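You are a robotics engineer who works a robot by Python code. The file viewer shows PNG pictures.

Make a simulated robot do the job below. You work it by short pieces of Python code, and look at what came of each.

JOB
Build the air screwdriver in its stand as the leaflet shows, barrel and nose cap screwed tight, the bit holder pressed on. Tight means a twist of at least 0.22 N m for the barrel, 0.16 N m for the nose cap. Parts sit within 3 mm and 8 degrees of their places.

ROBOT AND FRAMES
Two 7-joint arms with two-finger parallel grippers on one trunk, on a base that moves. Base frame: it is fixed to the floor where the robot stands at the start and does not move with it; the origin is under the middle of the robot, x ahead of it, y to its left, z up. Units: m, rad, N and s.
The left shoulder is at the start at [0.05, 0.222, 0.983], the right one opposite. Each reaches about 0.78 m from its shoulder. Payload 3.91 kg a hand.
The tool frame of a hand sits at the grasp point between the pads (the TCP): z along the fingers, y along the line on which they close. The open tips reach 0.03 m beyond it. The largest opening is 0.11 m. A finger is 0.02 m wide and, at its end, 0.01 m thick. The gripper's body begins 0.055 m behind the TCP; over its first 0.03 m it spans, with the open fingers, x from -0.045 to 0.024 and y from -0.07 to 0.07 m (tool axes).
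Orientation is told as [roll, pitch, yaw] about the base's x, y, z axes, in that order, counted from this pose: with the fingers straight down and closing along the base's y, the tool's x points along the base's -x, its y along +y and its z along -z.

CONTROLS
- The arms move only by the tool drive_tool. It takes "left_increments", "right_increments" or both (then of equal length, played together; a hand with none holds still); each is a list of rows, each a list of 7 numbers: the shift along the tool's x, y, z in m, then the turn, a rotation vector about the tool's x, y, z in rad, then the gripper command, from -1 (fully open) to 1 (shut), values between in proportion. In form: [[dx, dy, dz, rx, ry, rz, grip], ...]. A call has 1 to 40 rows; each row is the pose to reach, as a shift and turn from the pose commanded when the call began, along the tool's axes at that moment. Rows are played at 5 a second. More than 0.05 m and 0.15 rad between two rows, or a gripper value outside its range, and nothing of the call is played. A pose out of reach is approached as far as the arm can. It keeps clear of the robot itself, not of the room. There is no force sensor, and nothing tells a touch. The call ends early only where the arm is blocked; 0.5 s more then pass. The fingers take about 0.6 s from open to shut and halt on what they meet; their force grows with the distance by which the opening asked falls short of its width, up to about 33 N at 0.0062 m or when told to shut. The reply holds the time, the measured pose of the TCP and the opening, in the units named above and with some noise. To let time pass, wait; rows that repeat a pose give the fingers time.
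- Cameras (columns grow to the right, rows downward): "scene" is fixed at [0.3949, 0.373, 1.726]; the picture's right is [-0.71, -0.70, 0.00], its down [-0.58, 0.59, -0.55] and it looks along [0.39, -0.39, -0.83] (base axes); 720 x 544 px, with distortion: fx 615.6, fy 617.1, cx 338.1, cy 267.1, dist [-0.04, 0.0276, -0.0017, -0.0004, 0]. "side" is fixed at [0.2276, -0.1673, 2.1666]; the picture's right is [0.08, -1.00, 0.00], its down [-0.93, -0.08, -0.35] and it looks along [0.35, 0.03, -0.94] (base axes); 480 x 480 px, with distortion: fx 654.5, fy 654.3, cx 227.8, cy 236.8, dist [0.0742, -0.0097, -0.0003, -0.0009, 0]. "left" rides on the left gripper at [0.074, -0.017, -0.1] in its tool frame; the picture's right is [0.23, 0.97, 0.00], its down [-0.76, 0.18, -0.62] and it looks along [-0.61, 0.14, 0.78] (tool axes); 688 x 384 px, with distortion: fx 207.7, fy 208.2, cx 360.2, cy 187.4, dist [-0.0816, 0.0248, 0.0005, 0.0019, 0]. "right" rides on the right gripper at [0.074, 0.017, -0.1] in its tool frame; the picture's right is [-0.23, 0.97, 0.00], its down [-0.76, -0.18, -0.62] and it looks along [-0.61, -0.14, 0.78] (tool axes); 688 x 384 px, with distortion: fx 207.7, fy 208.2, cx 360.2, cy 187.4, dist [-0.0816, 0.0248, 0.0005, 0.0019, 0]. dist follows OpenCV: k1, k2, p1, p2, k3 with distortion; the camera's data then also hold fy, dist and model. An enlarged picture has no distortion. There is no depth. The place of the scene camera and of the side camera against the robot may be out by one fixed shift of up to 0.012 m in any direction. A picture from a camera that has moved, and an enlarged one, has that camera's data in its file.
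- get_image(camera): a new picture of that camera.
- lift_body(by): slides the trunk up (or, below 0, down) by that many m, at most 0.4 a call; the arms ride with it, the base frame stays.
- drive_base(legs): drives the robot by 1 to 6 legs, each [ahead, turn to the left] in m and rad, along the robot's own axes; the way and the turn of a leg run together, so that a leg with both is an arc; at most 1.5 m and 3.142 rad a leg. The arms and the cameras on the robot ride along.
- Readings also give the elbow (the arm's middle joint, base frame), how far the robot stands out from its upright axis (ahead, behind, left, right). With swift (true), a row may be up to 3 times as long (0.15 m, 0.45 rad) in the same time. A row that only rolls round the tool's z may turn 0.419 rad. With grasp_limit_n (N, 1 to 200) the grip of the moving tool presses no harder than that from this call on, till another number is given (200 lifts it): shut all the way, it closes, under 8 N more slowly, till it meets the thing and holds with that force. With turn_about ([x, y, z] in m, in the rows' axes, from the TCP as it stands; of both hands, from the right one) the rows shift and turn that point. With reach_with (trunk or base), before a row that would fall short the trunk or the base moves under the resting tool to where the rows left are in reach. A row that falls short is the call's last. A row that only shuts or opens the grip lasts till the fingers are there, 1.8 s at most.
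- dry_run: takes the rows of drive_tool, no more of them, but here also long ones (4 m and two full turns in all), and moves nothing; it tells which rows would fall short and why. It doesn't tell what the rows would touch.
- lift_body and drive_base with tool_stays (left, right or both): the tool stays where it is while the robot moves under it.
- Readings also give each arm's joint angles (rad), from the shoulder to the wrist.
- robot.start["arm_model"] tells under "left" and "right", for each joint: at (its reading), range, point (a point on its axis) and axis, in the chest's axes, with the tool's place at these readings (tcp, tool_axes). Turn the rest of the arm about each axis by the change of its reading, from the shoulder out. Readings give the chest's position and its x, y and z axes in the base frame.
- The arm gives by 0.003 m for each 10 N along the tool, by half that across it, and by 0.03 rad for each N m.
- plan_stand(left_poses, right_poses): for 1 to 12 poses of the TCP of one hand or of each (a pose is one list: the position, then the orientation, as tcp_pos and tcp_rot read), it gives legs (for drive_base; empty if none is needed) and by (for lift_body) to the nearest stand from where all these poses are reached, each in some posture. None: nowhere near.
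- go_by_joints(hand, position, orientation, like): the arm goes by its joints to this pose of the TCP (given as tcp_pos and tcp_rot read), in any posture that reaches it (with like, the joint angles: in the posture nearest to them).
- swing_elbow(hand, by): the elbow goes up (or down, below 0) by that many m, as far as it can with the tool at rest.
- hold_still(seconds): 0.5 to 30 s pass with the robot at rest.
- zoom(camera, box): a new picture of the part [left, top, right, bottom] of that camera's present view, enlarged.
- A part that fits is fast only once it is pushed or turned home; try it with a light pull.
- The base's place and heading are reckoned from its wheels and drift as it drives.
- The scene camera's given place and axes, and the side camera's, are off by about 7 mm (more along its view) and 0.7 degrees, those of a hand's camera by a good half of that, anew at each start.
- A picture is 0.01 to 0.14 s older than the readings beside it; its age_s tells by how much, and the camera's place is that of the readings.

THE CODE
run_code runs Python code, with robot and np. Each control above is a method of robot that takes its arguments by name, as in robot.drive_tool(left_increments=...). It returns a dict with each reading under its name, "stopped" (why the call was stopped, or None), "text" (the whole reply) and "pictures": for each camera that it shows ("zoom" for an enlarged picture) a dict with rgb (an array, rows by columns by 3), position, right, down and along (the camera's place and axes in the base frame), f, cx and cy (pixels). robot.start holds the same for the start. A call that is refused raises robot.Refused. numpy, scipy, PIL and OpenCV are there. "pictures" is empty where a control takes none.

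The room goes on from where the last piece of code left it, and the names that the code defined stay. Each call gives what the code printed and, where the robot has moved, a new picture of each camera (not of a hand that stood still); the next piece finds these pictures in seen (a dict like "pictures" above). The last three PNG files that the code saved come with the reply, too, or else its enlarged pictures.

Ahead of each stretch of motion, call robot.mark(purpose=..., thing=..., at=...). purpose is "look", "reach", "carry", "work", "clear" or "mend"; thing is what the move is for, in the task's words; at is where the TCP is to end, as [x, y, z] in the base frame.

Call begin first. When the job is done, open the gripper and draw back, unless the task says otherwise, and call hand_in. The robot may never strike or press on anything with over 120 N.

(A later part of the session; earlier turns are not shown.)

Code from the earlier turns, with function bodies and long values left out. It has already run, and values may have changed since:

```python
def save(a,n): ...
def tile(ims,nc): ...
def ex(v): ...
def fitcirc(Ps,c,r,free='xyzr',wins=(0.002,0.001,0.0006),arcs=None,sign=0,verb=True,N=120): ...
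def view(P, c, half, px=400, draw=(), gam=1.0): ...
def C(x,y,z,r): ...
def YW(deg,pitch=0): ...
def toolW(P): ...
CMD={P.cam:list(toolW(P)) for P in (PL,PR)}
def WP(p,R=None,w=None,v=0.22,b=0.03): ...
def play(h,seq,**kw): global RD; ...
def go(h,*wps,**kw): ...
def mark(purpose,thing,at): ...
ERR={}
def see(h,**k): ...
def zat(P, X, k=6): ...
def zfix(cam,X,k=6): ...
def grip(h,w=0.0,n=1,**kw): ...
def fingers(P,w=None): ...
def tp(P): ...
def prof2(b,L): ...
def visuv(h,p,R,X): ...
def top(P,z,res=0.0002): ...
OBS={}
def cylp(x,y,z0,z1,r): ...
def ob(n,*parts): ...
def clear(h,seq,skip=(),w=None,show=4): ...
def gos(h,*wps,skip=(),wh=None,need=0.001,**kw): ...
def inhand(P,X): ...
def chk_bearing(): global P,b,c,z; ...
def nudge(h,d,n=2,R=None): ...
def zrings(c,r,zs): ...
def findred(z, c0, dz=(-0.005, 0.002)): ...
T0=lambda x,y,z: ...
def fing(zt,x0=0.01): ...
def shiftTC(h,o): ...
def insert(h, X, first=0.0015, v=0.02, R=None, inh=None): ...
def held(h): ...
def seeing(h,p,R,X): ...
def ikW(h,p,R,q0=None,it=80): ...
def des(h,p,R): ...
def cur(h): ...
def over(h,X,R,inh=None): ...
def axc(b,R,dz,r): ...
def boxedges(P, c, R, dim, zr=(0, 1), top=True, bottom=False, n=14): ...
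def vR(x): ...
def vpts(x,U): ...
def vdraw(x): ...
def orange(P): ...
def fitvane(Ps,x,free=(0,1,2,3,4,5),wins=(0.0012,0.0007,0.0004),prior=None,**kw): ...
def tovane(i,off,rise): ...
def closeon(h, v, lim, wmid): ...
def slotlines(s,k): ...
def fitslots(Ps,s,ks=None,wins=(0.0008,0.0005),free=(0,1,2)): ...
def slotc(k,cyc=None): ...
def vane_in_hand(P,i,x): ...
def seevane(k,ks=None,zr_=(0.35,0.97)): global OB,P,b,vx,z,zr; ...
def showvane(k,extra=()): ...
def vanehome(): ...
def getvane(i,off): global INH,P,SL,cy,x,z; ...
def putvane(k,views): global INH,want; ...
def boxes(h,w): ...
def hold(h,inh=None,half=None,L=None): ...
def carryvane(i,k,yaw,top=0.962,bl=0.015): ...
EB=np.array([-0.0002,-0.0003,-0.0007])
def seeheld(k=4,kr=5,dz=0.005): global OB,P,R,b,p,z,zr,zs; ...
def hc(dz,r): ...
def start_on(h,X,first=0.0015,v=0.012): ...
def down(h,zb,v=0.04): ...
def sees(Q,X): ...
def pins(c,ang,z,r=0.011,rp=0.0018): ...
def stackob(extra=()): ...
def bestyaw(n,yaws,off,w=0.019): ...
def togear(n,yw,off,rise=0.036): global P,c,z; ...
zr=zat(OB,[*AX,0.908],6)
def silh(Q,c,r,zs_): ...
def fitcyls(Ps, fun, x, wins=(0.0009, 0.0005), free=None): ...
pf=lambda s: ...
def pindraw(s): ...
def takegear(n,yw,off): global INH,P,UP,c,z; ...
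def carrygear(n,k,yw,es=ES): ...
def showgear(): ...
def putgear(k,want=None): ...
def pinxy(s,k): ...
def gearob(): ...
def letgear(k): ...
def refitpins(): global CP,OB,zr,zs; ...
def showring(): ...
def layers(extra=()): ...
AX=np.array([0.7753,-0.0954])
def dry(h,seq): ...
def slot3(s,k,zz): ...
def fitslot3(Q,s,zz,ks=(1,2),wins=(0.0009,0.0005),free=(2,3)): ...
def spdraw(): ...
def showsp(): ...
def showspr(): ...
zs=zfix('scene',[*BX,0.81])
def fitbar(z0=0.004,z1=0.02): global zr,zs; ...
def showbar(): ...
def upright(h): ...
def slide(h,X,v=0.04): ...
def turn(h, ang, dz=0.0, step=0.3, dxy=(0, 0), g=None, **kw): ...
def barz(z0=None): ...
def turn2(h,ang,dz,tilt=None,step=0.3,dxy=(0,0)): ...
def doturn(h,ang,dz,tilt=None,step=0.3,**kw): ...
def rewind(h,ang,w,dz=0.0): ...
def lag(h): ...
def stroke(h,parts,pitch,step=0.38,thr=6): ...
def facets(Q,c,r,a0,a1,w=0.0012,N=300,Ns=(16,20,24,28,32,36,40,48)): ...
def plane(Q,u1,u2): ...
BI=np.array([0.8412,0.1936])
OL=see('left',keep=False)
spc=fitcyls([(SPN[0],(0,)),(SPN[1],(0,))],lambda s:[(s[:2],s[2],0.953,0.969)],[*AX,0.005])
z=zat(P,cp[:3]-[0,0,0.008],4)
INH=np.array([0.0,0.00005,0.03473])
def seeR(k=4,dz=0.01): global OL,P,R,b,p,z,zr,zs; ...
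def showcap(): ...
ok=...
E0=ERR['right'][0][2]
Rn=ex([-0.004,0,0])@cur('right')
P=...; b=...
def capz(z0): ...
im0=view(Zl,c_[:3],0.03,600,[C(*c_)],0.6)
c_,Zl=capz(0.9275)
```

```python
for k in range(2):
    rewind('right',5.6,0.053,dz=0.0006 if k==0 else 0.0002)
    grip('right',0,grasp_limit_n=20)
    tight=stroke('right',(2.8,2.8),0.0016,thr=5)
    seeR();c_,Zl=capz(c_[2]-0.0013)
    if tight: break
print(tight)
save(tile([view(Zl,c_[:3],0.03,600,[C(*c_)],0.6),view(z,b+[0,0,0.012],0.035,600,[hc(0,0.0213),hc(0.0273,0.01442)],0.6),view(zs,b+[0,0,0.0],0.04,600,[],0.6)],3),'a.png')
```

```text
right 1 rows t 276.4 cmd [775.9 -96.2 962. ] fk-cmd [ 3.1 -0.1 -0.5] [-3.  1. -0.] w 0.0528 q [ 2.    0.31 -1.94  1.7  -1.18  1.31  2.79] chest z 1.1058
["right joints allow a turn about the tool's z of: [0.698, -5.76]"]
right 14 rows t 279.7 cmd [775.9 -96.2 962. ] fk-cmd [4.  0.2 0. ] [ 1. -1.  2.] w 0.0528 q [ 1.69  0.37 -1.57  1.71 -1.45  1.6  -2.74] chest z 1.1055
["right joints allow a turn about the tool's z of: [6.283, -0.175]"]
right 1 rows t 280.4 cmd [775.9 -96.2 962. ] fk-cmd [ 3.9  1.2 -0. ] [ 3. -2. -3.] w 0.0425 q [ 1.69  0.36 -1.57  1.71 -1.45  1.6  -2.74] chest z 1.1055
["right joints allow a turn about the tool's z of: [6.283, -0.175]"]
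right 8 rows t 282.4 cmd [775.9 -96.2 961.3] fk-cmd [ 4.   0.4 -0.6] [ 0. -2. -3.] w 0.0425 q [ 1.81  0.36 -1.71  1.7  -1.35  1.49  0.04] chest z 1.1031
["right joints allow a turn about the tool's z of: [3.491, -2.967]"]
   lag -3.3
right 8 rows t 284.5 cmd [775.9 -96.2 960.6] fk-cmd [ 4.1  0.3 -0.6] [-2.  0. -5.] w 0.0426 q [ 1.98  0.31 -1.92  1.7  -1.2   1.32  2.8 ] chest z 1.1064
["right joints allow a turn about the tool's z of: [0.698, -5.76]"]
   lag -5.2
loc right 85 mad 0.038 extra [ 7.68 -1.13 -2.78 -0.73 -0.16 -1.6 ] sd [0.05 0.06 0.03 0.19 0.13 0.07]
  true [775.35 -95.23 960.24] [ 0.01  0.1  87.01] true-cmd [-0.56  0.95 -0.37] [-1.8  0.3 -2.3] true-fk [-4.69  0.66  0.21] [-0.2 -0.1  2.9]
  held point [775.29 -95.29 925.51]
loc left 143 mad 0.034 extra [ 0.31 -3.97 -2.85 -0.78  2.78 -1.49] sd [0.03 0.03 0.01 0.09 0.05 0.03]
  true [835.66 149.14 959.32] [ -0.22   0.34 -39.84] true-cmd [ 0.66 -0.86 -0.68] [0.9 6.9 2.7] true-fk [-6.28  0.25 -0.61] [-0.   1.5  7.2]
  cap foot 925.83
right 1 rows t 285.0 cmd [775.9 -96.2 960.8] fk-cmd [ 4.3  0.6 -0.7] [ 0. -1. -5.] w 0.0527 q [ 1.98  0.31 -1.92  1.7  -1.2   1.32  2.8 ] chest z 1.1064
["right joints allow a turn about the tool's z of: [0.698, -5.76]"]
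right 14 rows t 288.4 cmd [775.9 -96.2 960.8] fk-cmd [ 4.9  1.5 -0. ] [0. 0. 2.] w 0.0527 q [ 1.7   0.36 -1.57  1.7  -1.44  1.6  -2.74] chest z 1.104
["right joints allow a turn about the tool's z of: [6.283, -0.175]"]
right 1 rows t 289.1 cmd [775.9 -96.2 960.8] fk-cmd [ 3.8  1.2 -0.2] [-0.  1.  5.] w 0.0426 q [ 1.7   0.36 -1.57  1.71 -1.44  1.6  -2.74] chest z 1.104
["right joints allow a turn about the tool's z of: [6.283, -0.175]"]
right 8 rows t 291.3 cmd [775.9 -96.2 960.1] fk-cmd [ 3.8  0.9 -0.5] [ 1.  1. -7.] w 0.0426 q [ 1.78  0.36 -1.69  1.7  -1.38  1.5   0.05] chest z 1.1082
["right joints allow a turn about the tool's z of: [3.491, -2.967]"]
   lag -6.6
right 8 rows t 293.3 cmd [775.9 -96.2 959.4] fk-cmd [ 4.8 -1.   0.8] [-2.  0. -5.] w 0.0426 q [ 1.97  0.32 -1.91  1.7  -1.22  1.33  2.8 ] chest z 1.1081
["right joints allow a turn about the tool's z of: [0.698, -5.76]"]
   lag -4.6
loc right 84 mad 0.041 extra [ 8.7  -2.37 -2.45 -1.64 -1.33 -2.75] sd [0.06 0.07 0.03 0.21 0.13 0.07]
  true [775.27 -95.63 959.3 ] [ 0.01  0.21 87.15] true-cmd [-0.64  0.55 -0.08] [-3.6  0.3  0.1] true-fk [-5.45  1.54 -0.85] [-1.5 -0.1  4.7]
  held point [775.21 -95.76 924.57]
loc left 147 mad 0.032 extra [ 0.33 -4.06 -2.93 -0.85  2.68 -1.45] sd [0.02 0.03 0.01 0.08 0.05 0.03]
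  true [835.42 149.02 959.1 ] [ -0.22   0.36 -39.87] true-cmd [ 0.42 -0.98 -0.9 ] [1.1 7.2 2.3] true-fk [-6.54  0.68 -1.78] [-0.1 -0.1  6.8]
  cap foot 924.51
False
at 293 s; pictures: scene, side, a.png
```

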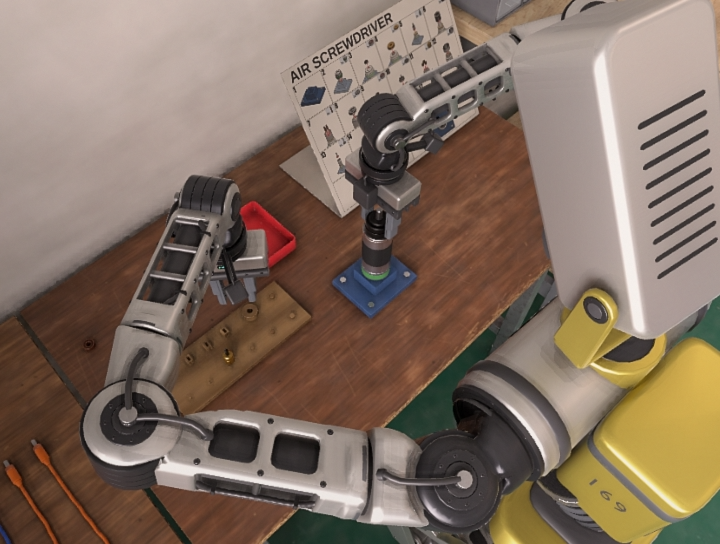

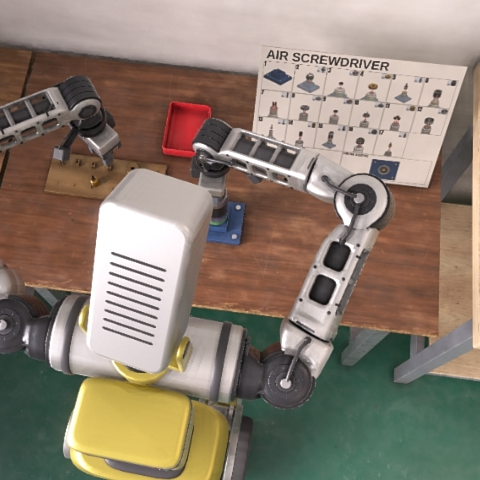

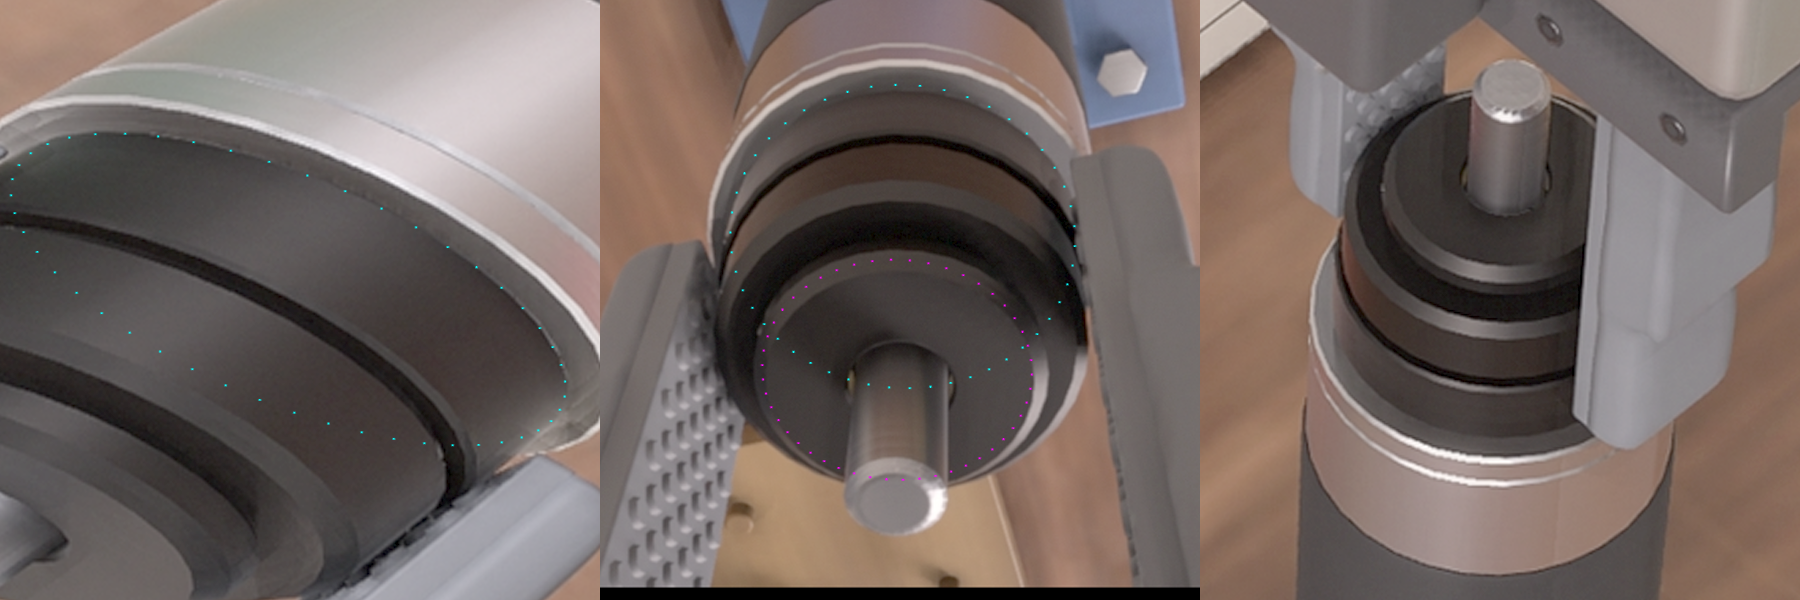

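```python
rewind('right',5.6,0.053,dz=-0.0002)
grip('right',0,grasp_limit_n=28)
tight=stroke('right',(1.9,0.3,0.3,0.3,0.3,0.3),0.0015,step=0.32,thr=8)
seeR();c_,Zl=capz(c_[2]-0.0005);print(tight)
save(tile([view(Zl,c_[:3],0.03,600,[C(*c_)],0.6),view(z,b+[0,0,0.012],0.035,600,[hc(0,0.0213),hc(0.0273,0.01442)],0.6),view(zs,b+[0,0,0.0],0.04,600,[],0.6)],3),'a.png')
```

```text
right 1 rows t 293.8 cmd [775.9 -96.2 959.2] fk-cmd [ 4.8 -0.1  0.2] [-2. -0. -5.] w 0.0526 q [ 1.96  0.32 -1.91  1.7  -1.22  1.33  2.8 ] chest z 1.1082
["right joints allow a turn about the tool's z of: [0.698, -5.76]"]
right 14 rows t 297.1 cmd [775.9 -96.2 959.2] fk-cmd [ 3.3  1.  -0.4] [ 4. -2.  7.] w 0.0526 q [ 1.67  0.36 -1.56  1.71 -1.47  1.6  -2.74] chest z 1.1082
["right joints allow a turn about the tool's z of: [6.283, -0.175]"]
right 1 rows t 297.8 cmd [775.9 -96.2 959.2] fk-cmd [ 3.7 -0.2 -1. ] [ 2. -1. -1.] w 0.043 q [ 1.67  0.37 -1.56  1.71 -1.47  1.6  -2.74] chest z 1.1082
["right joints allow a turn about the tool's z of: [6.283, -0.175]"]
right 6 rows t 299.5 cmd [775.9 -96.2 958.7] fk-cmd [ 4.9  0.2 -0.6] [ 3. -3.  5.] w 0.043 q [ 1.75  0.36 -1.65  1.71 -1.41  1.53 -0.85] chest z 1.1051
["right joints allow a turn about the tool's z of: [4.363, -2.094]"]
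   lag 5.4
right 1 rows t 300.1 cmd [775.9 -96.2 958.7] fk-cmd [ 5.6 -0.4 -0.1] [ 1. -1.  3.] w 0.0433 q [ 1.76  0.36 -1.66  1.7  -1.4   1.53 -0.56] chest z 1.1051
["right joints allow a turn about the tool's z of: [4.014, -2.443]"]
   lag 3.2
right 1 rows t 300.8 cmd [775.9 -96.2 958.6] fk-cmd [ 5.3 -0.2 -0.1] [-1. -1.  5.] w 0.0427 q [ 1.77  0.36 -1.67  1.7  -1.39  1.52 -0.26] chest z 1.1051
["right joints allow a turn about the tool's z of: [3.316, -2.618]"]
   lag 4.9
right 1 rows t 301.3 cmd [775.9 -96.2 958.5] fk-cmd [ 4.7  0.  -0.5] [-0.  2.  9.] w 0.0436 q [ 1.79  0.36 -1.7   1.7  -1.37  1.5   0.04] chest z 1.1054
["right joints allow a turn about the tool's z of: [3.491, -2.967]"]
   lag 8.9
loc right 97 mad 0.032 extra [-2.93  0.98  0.44 -0.33  0.21 -4.17] sd [0.06 0.07 0.02 0.22 0.16 0.09]
  true [774.88 -95.36 958.14] [   0.02    0.01 -111.68] true-cmd [-1.04  0.82 -0.38] [ 0.  -0.4 13.1] true-fk [-5.79  0.8   0.09] [ 0.3 -2.4  4.2]
  held point [774.94 -95.38 923.41]
loc left 144 mad 0.028 extra [ 0.36 -4.04 -2.92 -0.82  2.79 -1.46] sd [0.02 0.03 0.01 0.07 0.04 0.02]
  true [835.58 149.14 959.23] [ -0.21   0.34 -39.85] true-cmd [ 0.58 -0.86 -0.77] [0.9 7.  2.6] true-fk [-7.65  0.23 -1.27] [0.3 0.5 5.4]
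  cap foot 924.15
True
at 301 s; pictures: scene, right, side, a.png
```

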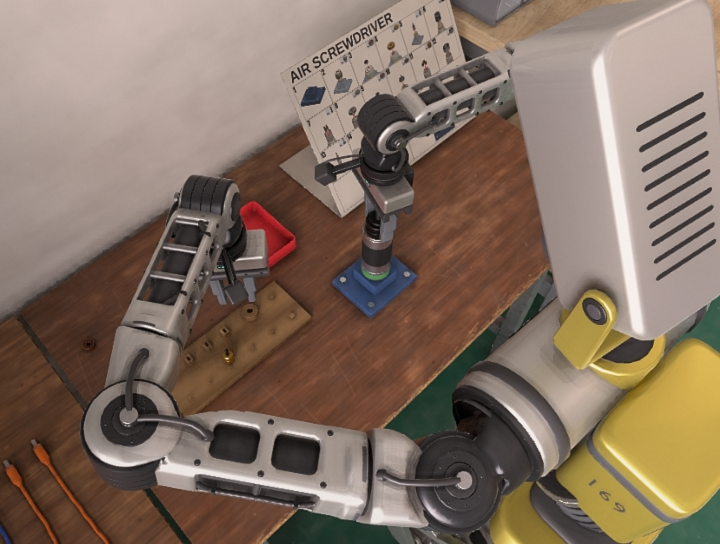

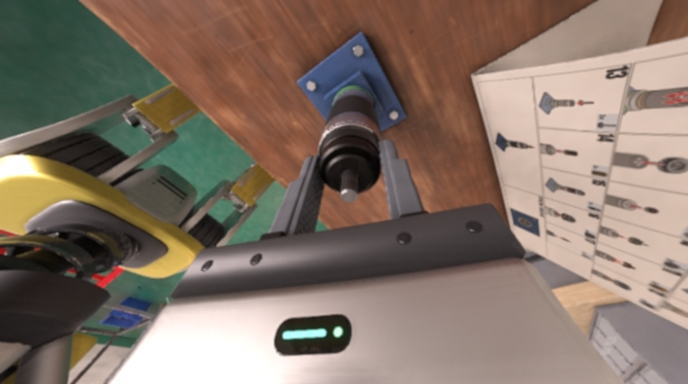

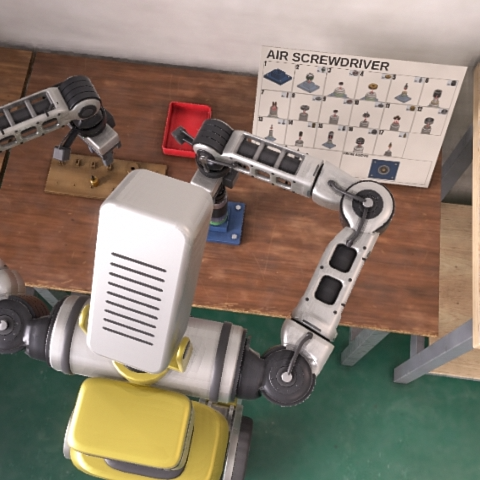

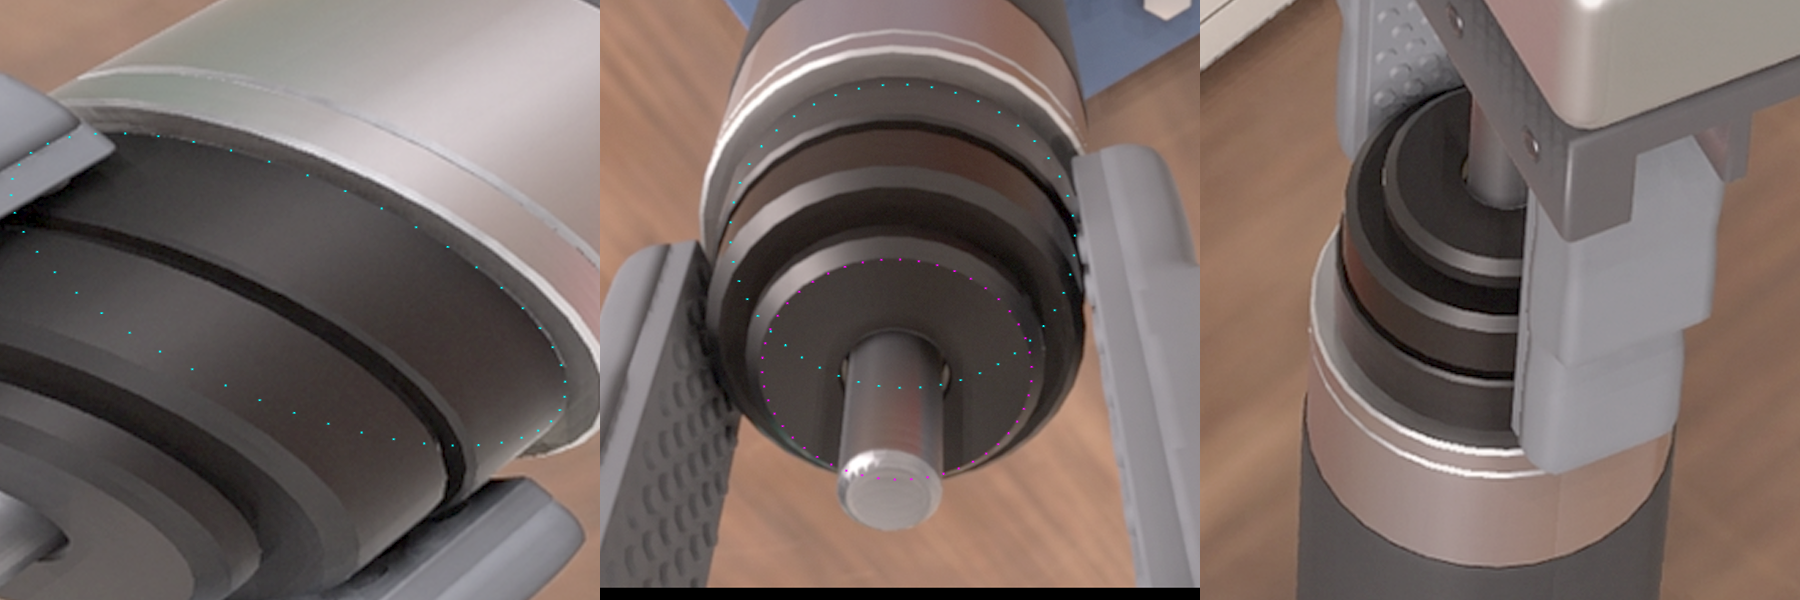

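```python
def capphase():
    Zl=zat(OL,[0.775,-0.0949,0.936],4);Zh=zat(P,[0.775,-0.0949,0.945],4);p_,R_=toolW(P);az=np.degrees(np.arctan2(R_[1,0],R_[0,0]))
    cc=fitcirc([Zl],[0.7751,-0.0949,0.9241],0.0215,free='z',wins=(0.001,0.0006),arcs=(50,150),verb=False)
    print(' cap L',facets(Zl,cc[:3],0.0215,50,140,w=0.0012,Ns=(24,32,40,48)))
    cc=fitcirc([Zh],[0.7751,-0.0949,0.9514],0.01442,free='xy',wins=(0.001,0.0005),verb=False)
    print(' cap H',facets(Zh,cc[:3],0.01442,az-60,az+60,w=0.0005,Ns=(24,32,40,48)))
    Zb=zat(OL,[0.775,-0.0949,0.899],3);cc=fitcirc([Zb],[0.7751,-0.0949,0.899],0.0253,free='z',wins=(0.002,0.001),arcs=(50,140),verb=False)
    print(' barrel',facets(Zb,cc[:3],0.0253,45,140,w=0.0015,Ns=(32,)))
    return Zl,Zh
A1=capphase()
play('right',[(CMD['right'][0].copy(),CMD['right'][1].copy(),1.0)]+turn2('right',0.11,0,step=0.06),grasp_limit_n=33);print('lag',lag('right'))
seeR();A2=capphase()
save(tile([view(Q,[0.775,-0.0949,0.94],0.03,600,gam=0.55) for Q in (A1[0],A2[0],A1[1],A2[1])],2),'a.png')
```

```text
cap L [(24, 0.031, 14.74), (32, 0.037, 3.48), (40, 0.044, 3.21), (48, 0.019, 1.26)]
 cap H [(24, 0.005, 12.73), (32, 0.025, 3.3), (40, 0.005, 5.99), (48, 0.005, 6.02)]
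 barrel [(32, 0.061, 0.26)]
right 3 rows t 302.2 cmd [775.9 -96.2 958.5] fk-cmd [ 5.  -0.2 -0.2] [-1.  1. 10.] w 0.0432 q [ 1.8   0.36 -1.7   1.7  -1.37  1.49  0.14] chest z 1.1054
["right joints allow a turn about the tool's z of: [3.316, -3.142]"]
lag 9.902773590909538
loc right 109 mad 0.037 extra [-1.97  1.95 -0.16  0.09  1.31 -2.72] sd [0.06 0.08 0.03 0.26 0.16 0.09]
  true [774.73 -95.4  958.12] [   0.04    0.   -117.94] true-cmd [-1.19  0.78 -0.4 ] [-0.3 -0.6 13.8] true-fk [-6.22  0.99 -0.19] [ 0.4 -1.2  3.9]
  held point [774.79 -95.43 923.39]
loc left 143 mad 0.03 extra [ 0.29 -3.95 -2.85 -0.78  2.75 -1.45] sd [0.02 0.03 0.01 0.08 0.05 0.03]
  true [835.53 149.12 959.22] [ -0.22   0.35 -39.85] true-cmd [ 0.53 -0.88 -0.78] [0.9 7.1 2.6] true-fk [-7.7   0.21 -1.27] [0.3 0.6 5.3]
 cap L [(24, 0.045, 0.27), (32, 0.049, 0.33), (40, 0.071, 4.9), (48, 0.036, 1.01)]
 cap H [(24, 0.005, 9.9), (32, 0.021, 4.17), (40, 0.013, 8.4), (48, 0.006, 7.06)]
 barrel [(32, 0.051, 0.19)]
at 302 s; pictures: scene, right, side, a.png
```

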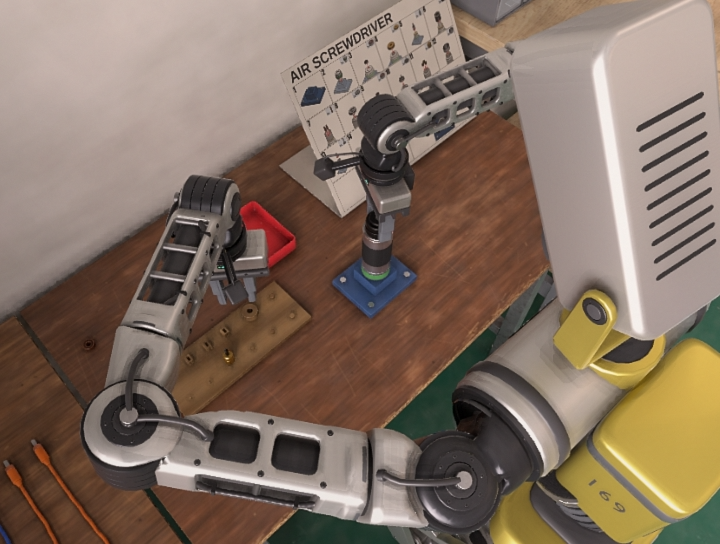

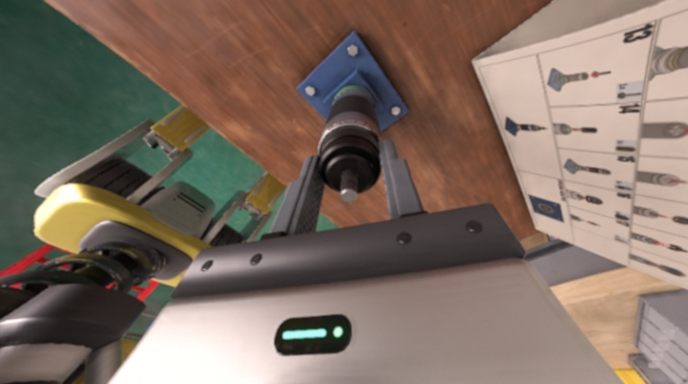

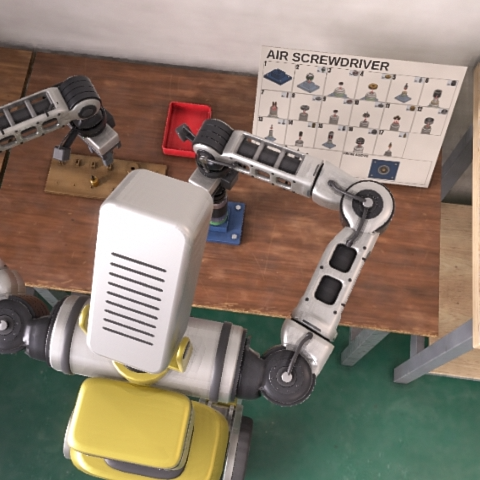

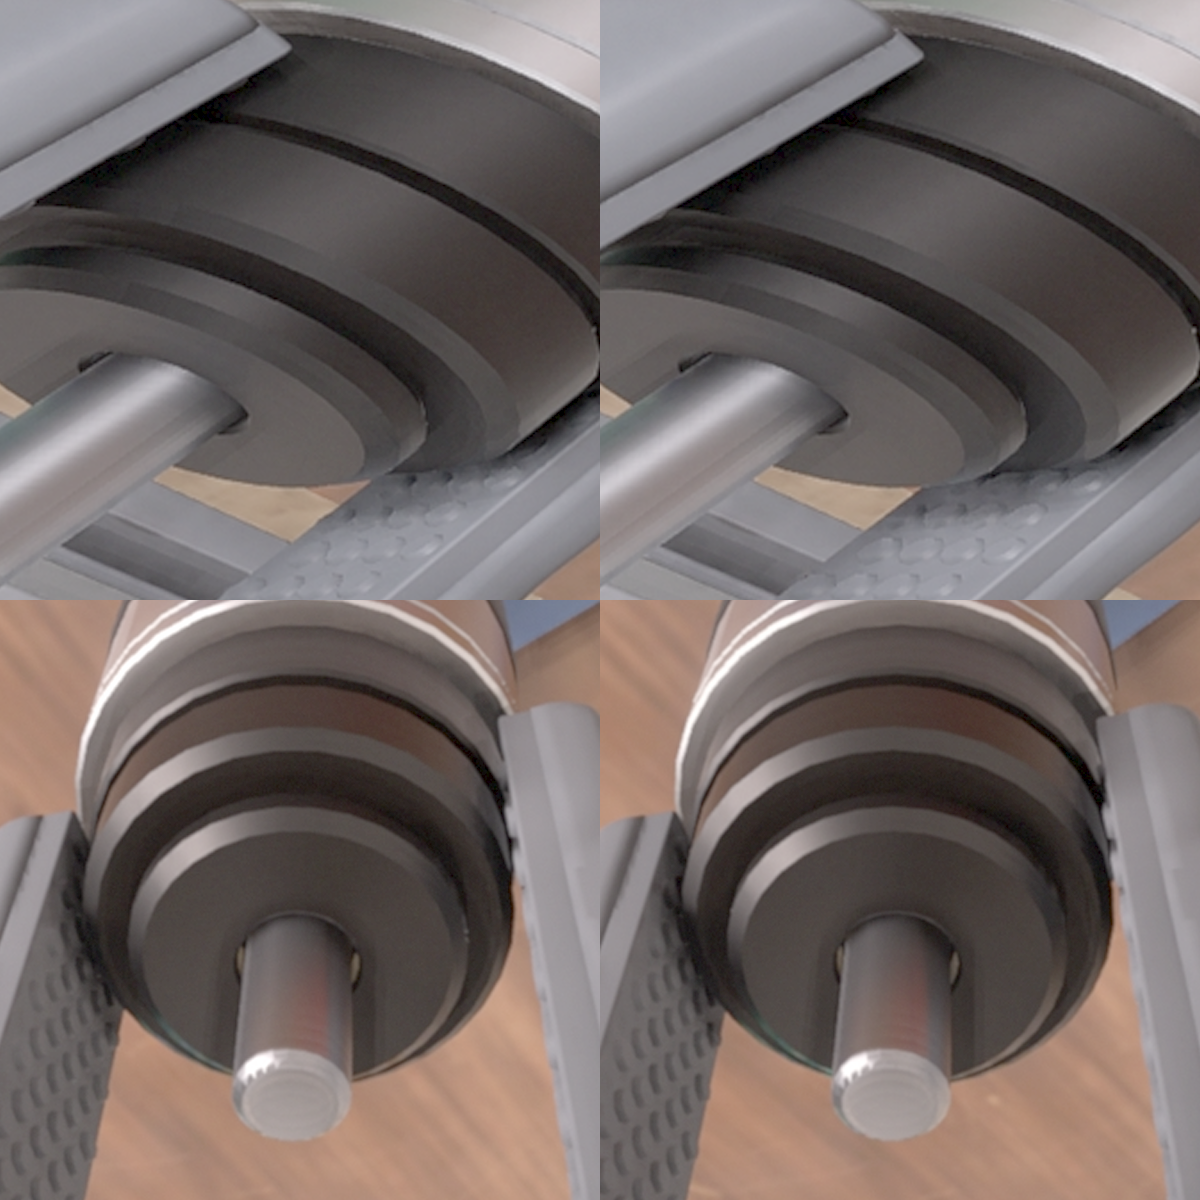

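```python
X=np.array([[0.775,-0.095,0.94],[0.775,-0.095,0.985],[0.765,-0.095,0.96],[0.785,-0.095,0.96]])
for pos in ([0.76,-0.33,0.99],[0.70,-0.32,0.99],[0.82,-0.33,0.99],[0.84,-0.30,1.0]):
    print(pos,[(yw,round(seeing('right',pos,YW(yw),X)[0])) for yw in (-220,-205,-190,-175,-160,0,15,30,45)])
```

```text
[0.76, -0.33, 0.99] [(-220, -56), (-205, -13), (-190, 45), (-175, 28), (-160, -99), (0, -99), (15, 29), (30, 17), (45, -26)]
[0.7, -0.32, 0.99] [(-220, -14), (-205, 44), (-190, 27), (-175, -99), (-160, -99), (0, 25), (15, 19), (30, -25), (45, -72)]
[0.82, -0.33, 0.99] [(-220, -79), (-205, -54), (-190, -10), (-175, 50), (-160, 18), (0, -99), (15, -99), (30, 27), (45, 18)]
[0.84, -0.3, 1.0] [(-220, -80), (-205, -67), (-190, -30), (-175, 11), (-160, 70), (0, -99), (15, -99), (30, 40), (45, 20)]
at 302 s; pictures: none, as the robot has not moved
```

```python
ob('stack',(775.7,-95.5,760,802,38),(775.1,-94.9,802,924,25.3),(775.1,-94.9,924,945,21.6),(775.1,-94.9,945,951.5,15.6),(775.1,-95.0,951,972,5.1))
PR=np.array([0.815,-0.32,0.995]);print(seeing('right',PR,YW(-170),X)[0])
mark('clear','nose cap',PR);grip('right',0.054);c0=CMD['right'][0]
gos('right',WP([c0[0],c0[1],1.018],v=0.2,b=0.012),WP([0.79,-0.18,1.018],YW(-140),b=0.04),WP(PR,YW(-170)),need=0.002)
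OB=see('right',keep=False);OL=see('left',keep=False)
SPN=[zfix('scene',[*AX,0.96]),zat(OB,[*AX,0.96],4),zat(OL,[*AX,0.96],4),zfix('side',[*AX,0.96])]
spc=fitcyls([(Q,(0,)) for Q in SPN[:3]],lambda s:[(s[:2],s[2],0.955,0.969)],[0.7751,-0.095,0.005])
st=fitcirc([SPN[0],SPN[3]],[*spc[:2],0.9718],0.0039,free='xyr',wins=(0.0007,0.0004))
R=YW(-40);tgt=np.array([*BI,0.800+0.03])-EB-np.array([0,-0.0006,-0.0005])
mark('reach','bit holder',tgt-[0,0,0.022])
gos('left',WP([tgt[0],tgt[1],0.88],R,0.032,b=0.04),WP(tgt,v=0.15),need=0.002)
P=see('left');z=zat(P,[*BI,0.795],5)
e=[C(*BI,0.770,0.0084),C(*BI,0.7915,0.0082),C(*BI,0.814,0.0005)]
save(tile([view(z,[*BI,0.795],0.028,600,e+fingers(P),0.7)]+[view(Q,[*AX,0.955],0.035,600,[C(*spc[:2],0.9718,0.004),C(*spc[:2],0.9515,0.005)],0.7) for Q in SPN],3),'a.png')
```

```text
67.6433805839509
right 1 rows t 302.7 cmd [775.9 -96.2 958.5] fk-cmd [5.  0.9 0.4] [ 1. -1.  1.] w 0.054 q [ 1.8   0.36 -1.7   1.7  -1.37  1.49  0.15] chest z 1.1054
["right joints allow a turn about the tool's z of: [3.316, -3.142]"]
  clearance [('stack', 4.1, 'tip', 0), ('leaflet', 153.1, 'cam', 10), ('bench', 291.4, 'body', 10)]
right 11 rows t 305.4 cmd [ 815. -320.  995.] fk-cmd [ 2.9 -0.4  0.2] [ 0.  4. -4.] w 0.054 q [ 1.9   0.84 -1.78  1.59 -1.35  1.61  0.46] chest z 1.1063
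["right joints allow a turn about the tool's z of: [2.618, -3.491]"]
loc right 112 mad 0.036 extra [ 1.48  2.2   0.24  0.05 -0.81 -2.95] sd [0.06 0.08 0.03 0.21 0.13 0.08]
  true [ 814.41 -319.96  994.68] [  -0.11   -0.1  -169.99] true-cmd [-0.59  0.04 -0.32] [1.6 2.  0.2] true-fk [-3.54  0.44 -0.54] [ 1.2 -1.8  4.5]
loc left 147 mad 0.029 extra [ 0.19 -3.93 -2.91 -0.91  2.9  -1.35] sd [0.02 0.03 0.01 0.07 0.04 0.02]
  true [835.58 149.07 958.97] [ -0.21   0.35 -39.85] true-cmd [ 0.58 -0.93 -1.03] [1.1 7.  2.6] true-fk [-5.28 -0.83 -0.85] [-0.8 -0.4  7.1]
  cyl [775.16 -95.14   4.97] mad 0.059 84
  c [775.09 -94.74 971.8 ] D 8.49 mad 0.152 203
  clearance [('bit', 9.9, 'tip', 5), ('vh2', 22.0, 'tip', 5), ('pegs', 28.2, 'tip', 5), ('vh3', 37.5, 'tip', 5)]
left 6 rows t 306.9 cmd [841.4 194.5 831.2] fk-cmd [ 4.8  0.3 -0. ] [ 1.  8. -4.] w 0.0324 q [ 1.62  0.9  -1.91  1.7   1.57 -1.27  0.2 ] chest z 1.1063
["left joints allow a turn about the tool's z of: [3.142, -2.793]"]
loc left 135 mad 0.048 extra [-0.91 -3.58 -2.99  0.34  0.96 -2.33] sd [0.04 0.03 0.01 0.16 0.12 0.04]
  true [840.79 193.75 830.61] [ -0.22   0.38 -39.9 ] true-cmd [-0.61 -0.75 -0.59] [1.3 7.6 1.8] true-fk [-5.38 -1.01 -0.57] [ 0.3 -0.6  5.7]
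at 307 s; pictures: scene, right, left, side, a.png
```

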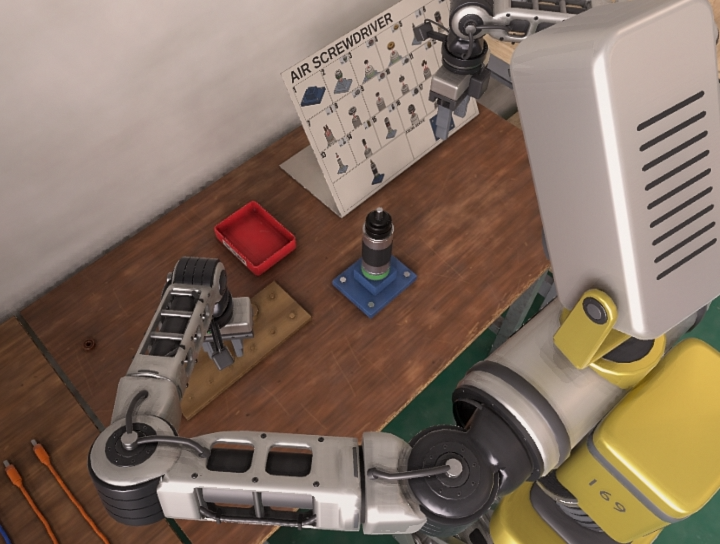

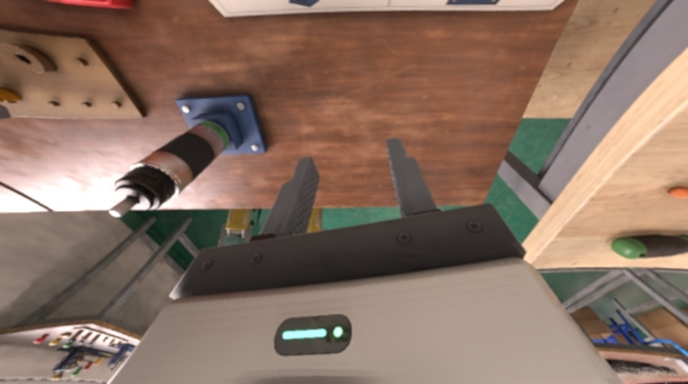

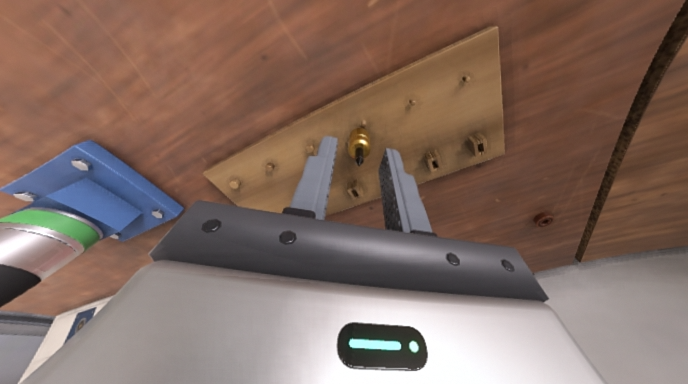

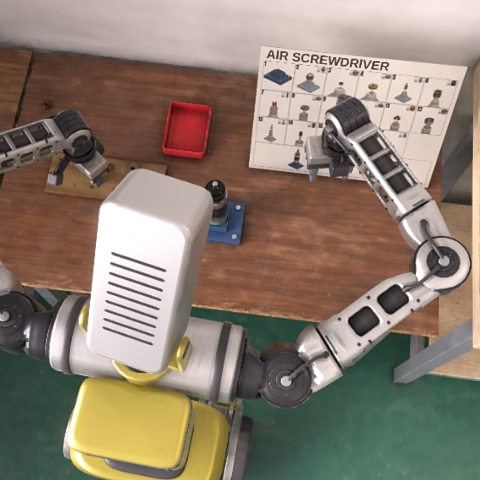

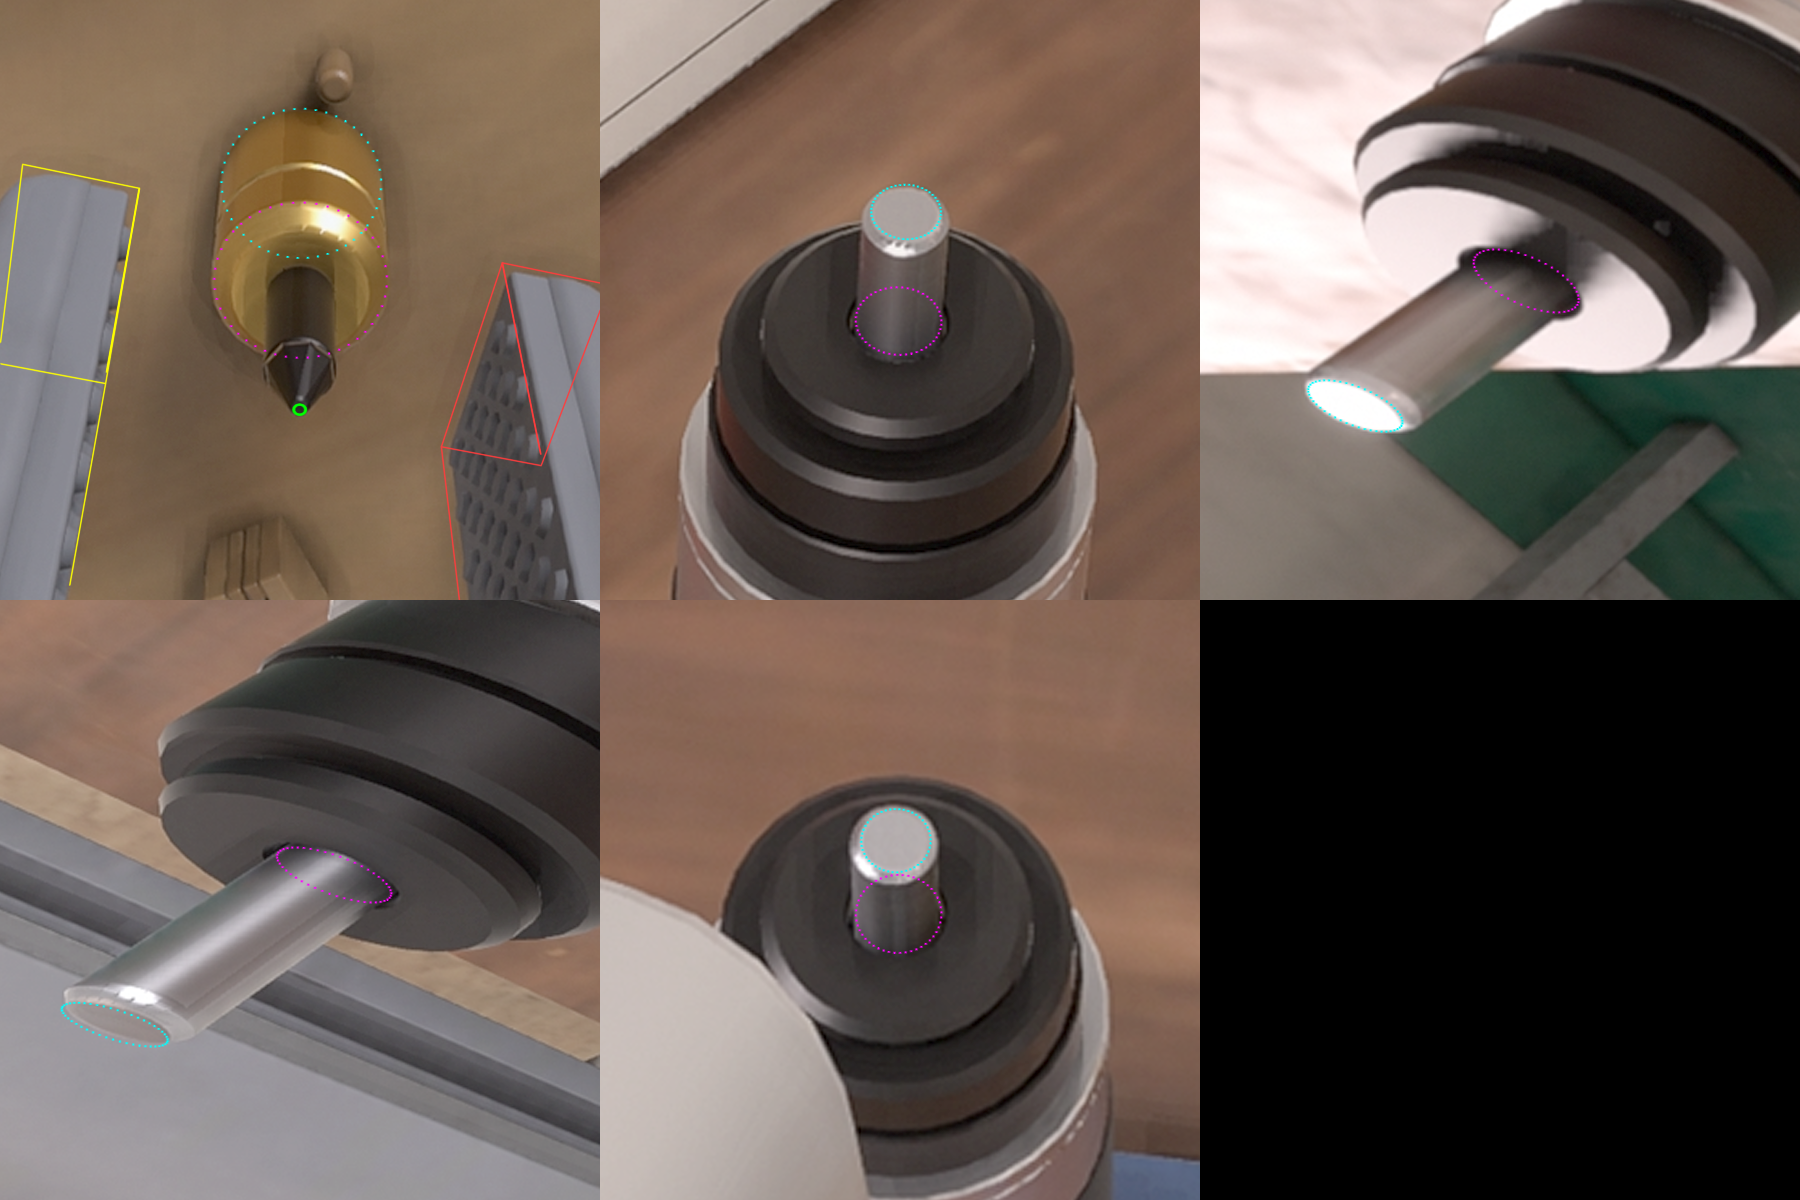

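```python
az=140
g0=fitcirc([z],[*BI,0.770],0.0084,free='xy',wins=(0.0008,0.0005),arcs=(az-70,az+70))
g1=fitcirc([z],[*BI,0.7915],0.0082,free='xy',wins=(0.0008,0.0005),arcs=(az+90,az+150,az+210,az+270))
R=YW(-40);p1,R1=des('left',np.array([*BI,0.776+0.03]),R)
gos('left',WP(p1,R1,v=0.08),need=0.002)
grip('left',0,grasp_limit_n=30)
P=see('left');z=zat(P,[*BI,0.79],5)
g2=fitcirc([z],[*BI,0.770],0.0084,free='xy',wins=(0.001,0.0005),arcs=(az-55,az+55))
g3=fitcyls([(z,(0,))],lambda s:[(s[:2],0.00298,0.798,0.806)],[*BI,0],free=(1,))
INH=inhand(P,[*(BI+g2[:2]-g0[:2]),0.770]);TOPH=inhand(P,[*(BI+g2[:2]-g0[:2]),0.814]);UP=(TOPH-INH)/np.linalg.norm(TOPH-INH)
o_=BI+g2[:2]-g0[:2];ZB0=z
save(view(z,[*BI,0.79],0.025,800,[C(*o_,0.770,0.0084),C(*o_,0.7915,0.0082),C(*o_,0.814,0.0005)]+fingers(P),0.7),'a.png')
```

```text
c [841.29 193.5  770.  ] D 16.8 mad 0.041 120
  c [841.42 193.23 791.5 ] D 16.4 mad 0.048 118
  clearance [('bit', 6.7, 'tip', 2), ('pegs', 11.5, 'tip', 2), ('vh2', 12.6, 'tip', 2), ('vh3', 32.7, 'tip', 2)]
left 3 rows t 307.9 cmd [841.8 194.4 806.6] fk-cmd [ 5.   0.7 -1.1] [ 2.  9. -2.] w 0.0324 q [ 1.56  0.88 -1.92  1.66  1.53 -1.22  0.2 ] chest z 1.1063
["left joints allow a turn about the tool's z of: [3.142, -2.793]"]
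left 1 rows t 308.5 cmd [841.8 194.4 806.6] fk-cmd [ 4.9  0.6 -0.9] [-6.  2. -2.] w 0.016 q [ 1.56  0.89 -1.92  1.67  1.53 -1.21  0.2 ] chest z 1.1062
["left joints allow a turn about the tool's z of: [3.142, -2.793]"]
loc left 105 mad 0.054 extra [-1.5  -4.2  -2.49 -0.41  1.72  0.34] sd [0.05 0.04 0.01 0.21 0.13 0.05]
  true [841.33 193.81 805.44] [ -0.27  -0.13 -39.85] true-cmd [-0.48 -0.54 -1.15] [-5.   1.3  2.6] true-fk [-5.4  -1.15 -0.21] [ 0.6 -0.7  5. ]
  c [841.46 193.66 770.  ] D 16.8 mad 0.043 120
  cyl [841.2 193.8   0. ] mad 0.039 28
  in hand [ 0.01  0.15 35.44]
  in hand [-0.09 -0.06 -8.56]
at 309 s; pictures: scene, left, side, a.png
```

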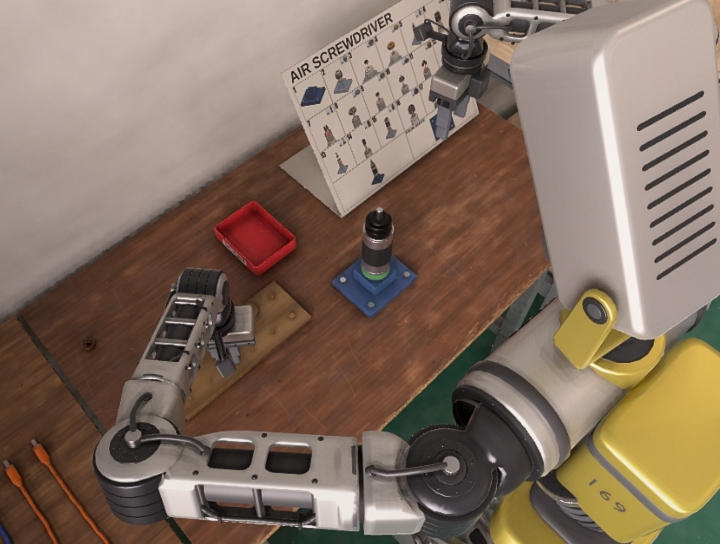

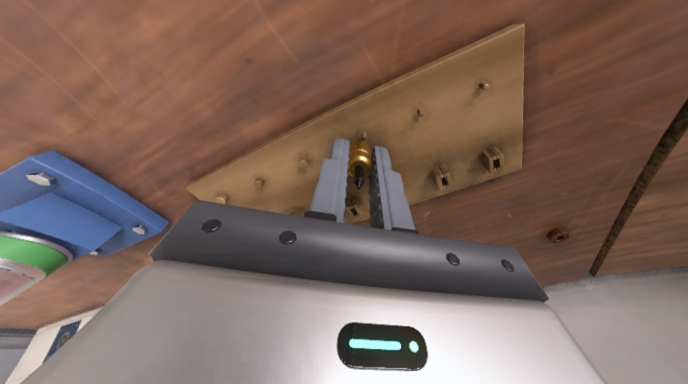

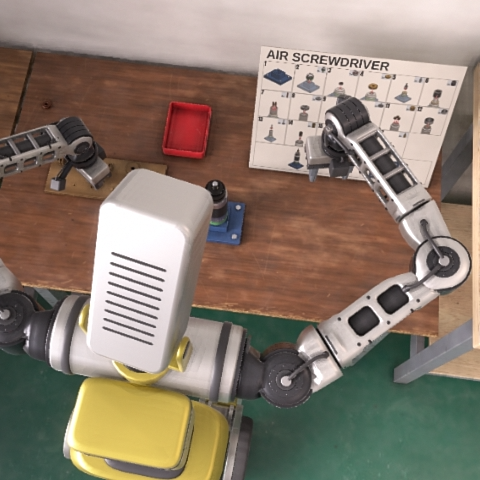

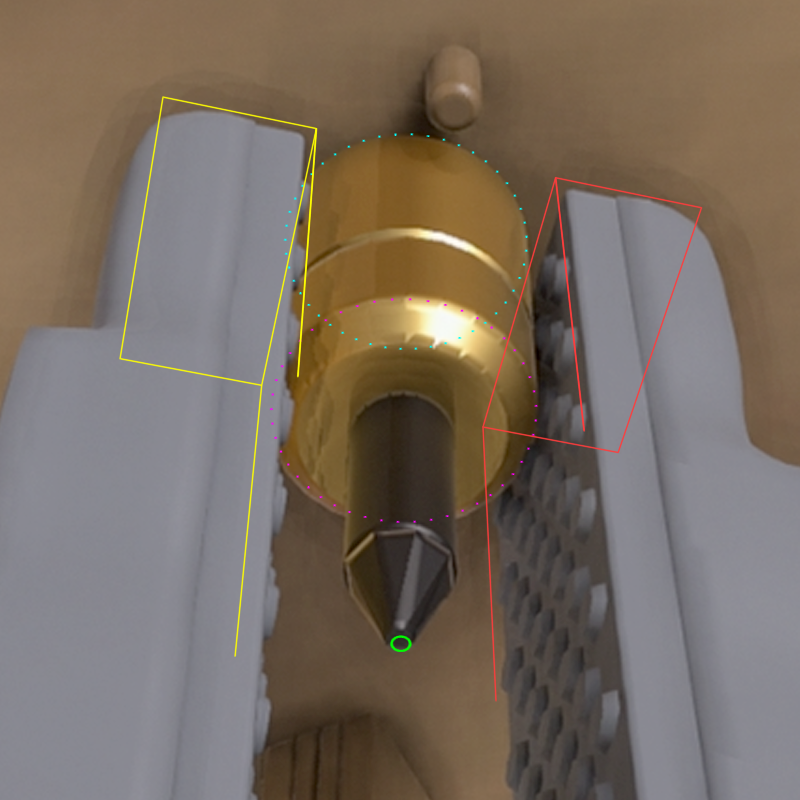

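```python
INH=np.array([0.0,0.00005,0.03544]);UP=np.array([-0.002,-0.001,-1.])
ERR['left']=(np.array([0.0005,-0.0011,-0.0008]),np.array([-0.001,0.004,0.001]))
p1,R1=over('left',[*spc[:2],0.9755],ex([0.001,-0.003,0])@YW(-40));c0=CMD['left'][0]
mark('carry','bit holder',p1-[0,0,0.02]);OBS.pop('bit',None);hold('left',INH,(0.0085,0.0085),0.044)
gos('left',WP(c0+[0,0,0.03],v=0.15,b=0.005),WP(c0+[0,0,0.218],v=0.22,b=0.12),WP(p1+[0,0,0.016],R1,b=0.014),WP(p1,v=0.07),wh=0.017,need=0.001);hold('left')
seeheld(6,4,dz=0.003);upright('left')
def showbit(): save(tile([view(Q,b+[0,0,0.003],0.03,600,[hc(0,0.0084),hc(0.0215,0.0082),hc(0.044,0.0005),C(*spc[:2],0.9718,0.004),C(*spc[:2],0.9515,0.005)],0.6) for Q in(z,zr,zs)],3),'a.png')
showbit()
```

```text
clearance [('pegs', 2.7, 'held', 0), ('stack', 4.3, 'held', 13), ('vh2', 17.7, 'tip', 0), ('vh3', 32.0, 'tip', 0)]
left 14 rows t 311.7 cmd [ 774.7  -94.1 1011.7] fk-cmd [ 3.7 -1.4  0.3] [-3.  1. -3.] w 0.016 q [ 1.92  0.13 -1.69  1.49  1.92 -1.53  0.73] chest z 1.1061
["left joints allow a turn about the tool's z of: [3.665, -2.793]"]
loc left 195 mad 0.023 extra [-0.1  -4.25 -1.9  -0.88  2.22 -1.8 ] sd [0.02 0.03 0.01 0.07 0.04 0.02]
  true [ 774.36  -95.91 1010.88] [ -0.    -0.12 -39.84] true-cmd [-0.31 -1.83 -0.86] [-2.4  1.5  2.8] true-fk [-4.02 -0.42 -1.17] [0.6 0.7 5.6]
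  held point [774.45 -95.92 975.44]
loc right 111 mad 0.034 extra [ 1.13  2.77  0.25  0.93 -1.06 -2.03] sd [0.05 0.07 0.03 0.2  0.13 0.08]
  true [ 814.29 -319.2   994.82] [  -0.08   -0.09 -170.01] true-cmd [-0.71  0.8  -0.18] [ 1.1  1.9 -0.2] true-fk [-3.06  0.1  -0.13] [-0.3 -3.3  1.2]
  lean mrad [-0.7  0.6  0. ]
at 312 s; pictures: scene, left, side, a.png
```

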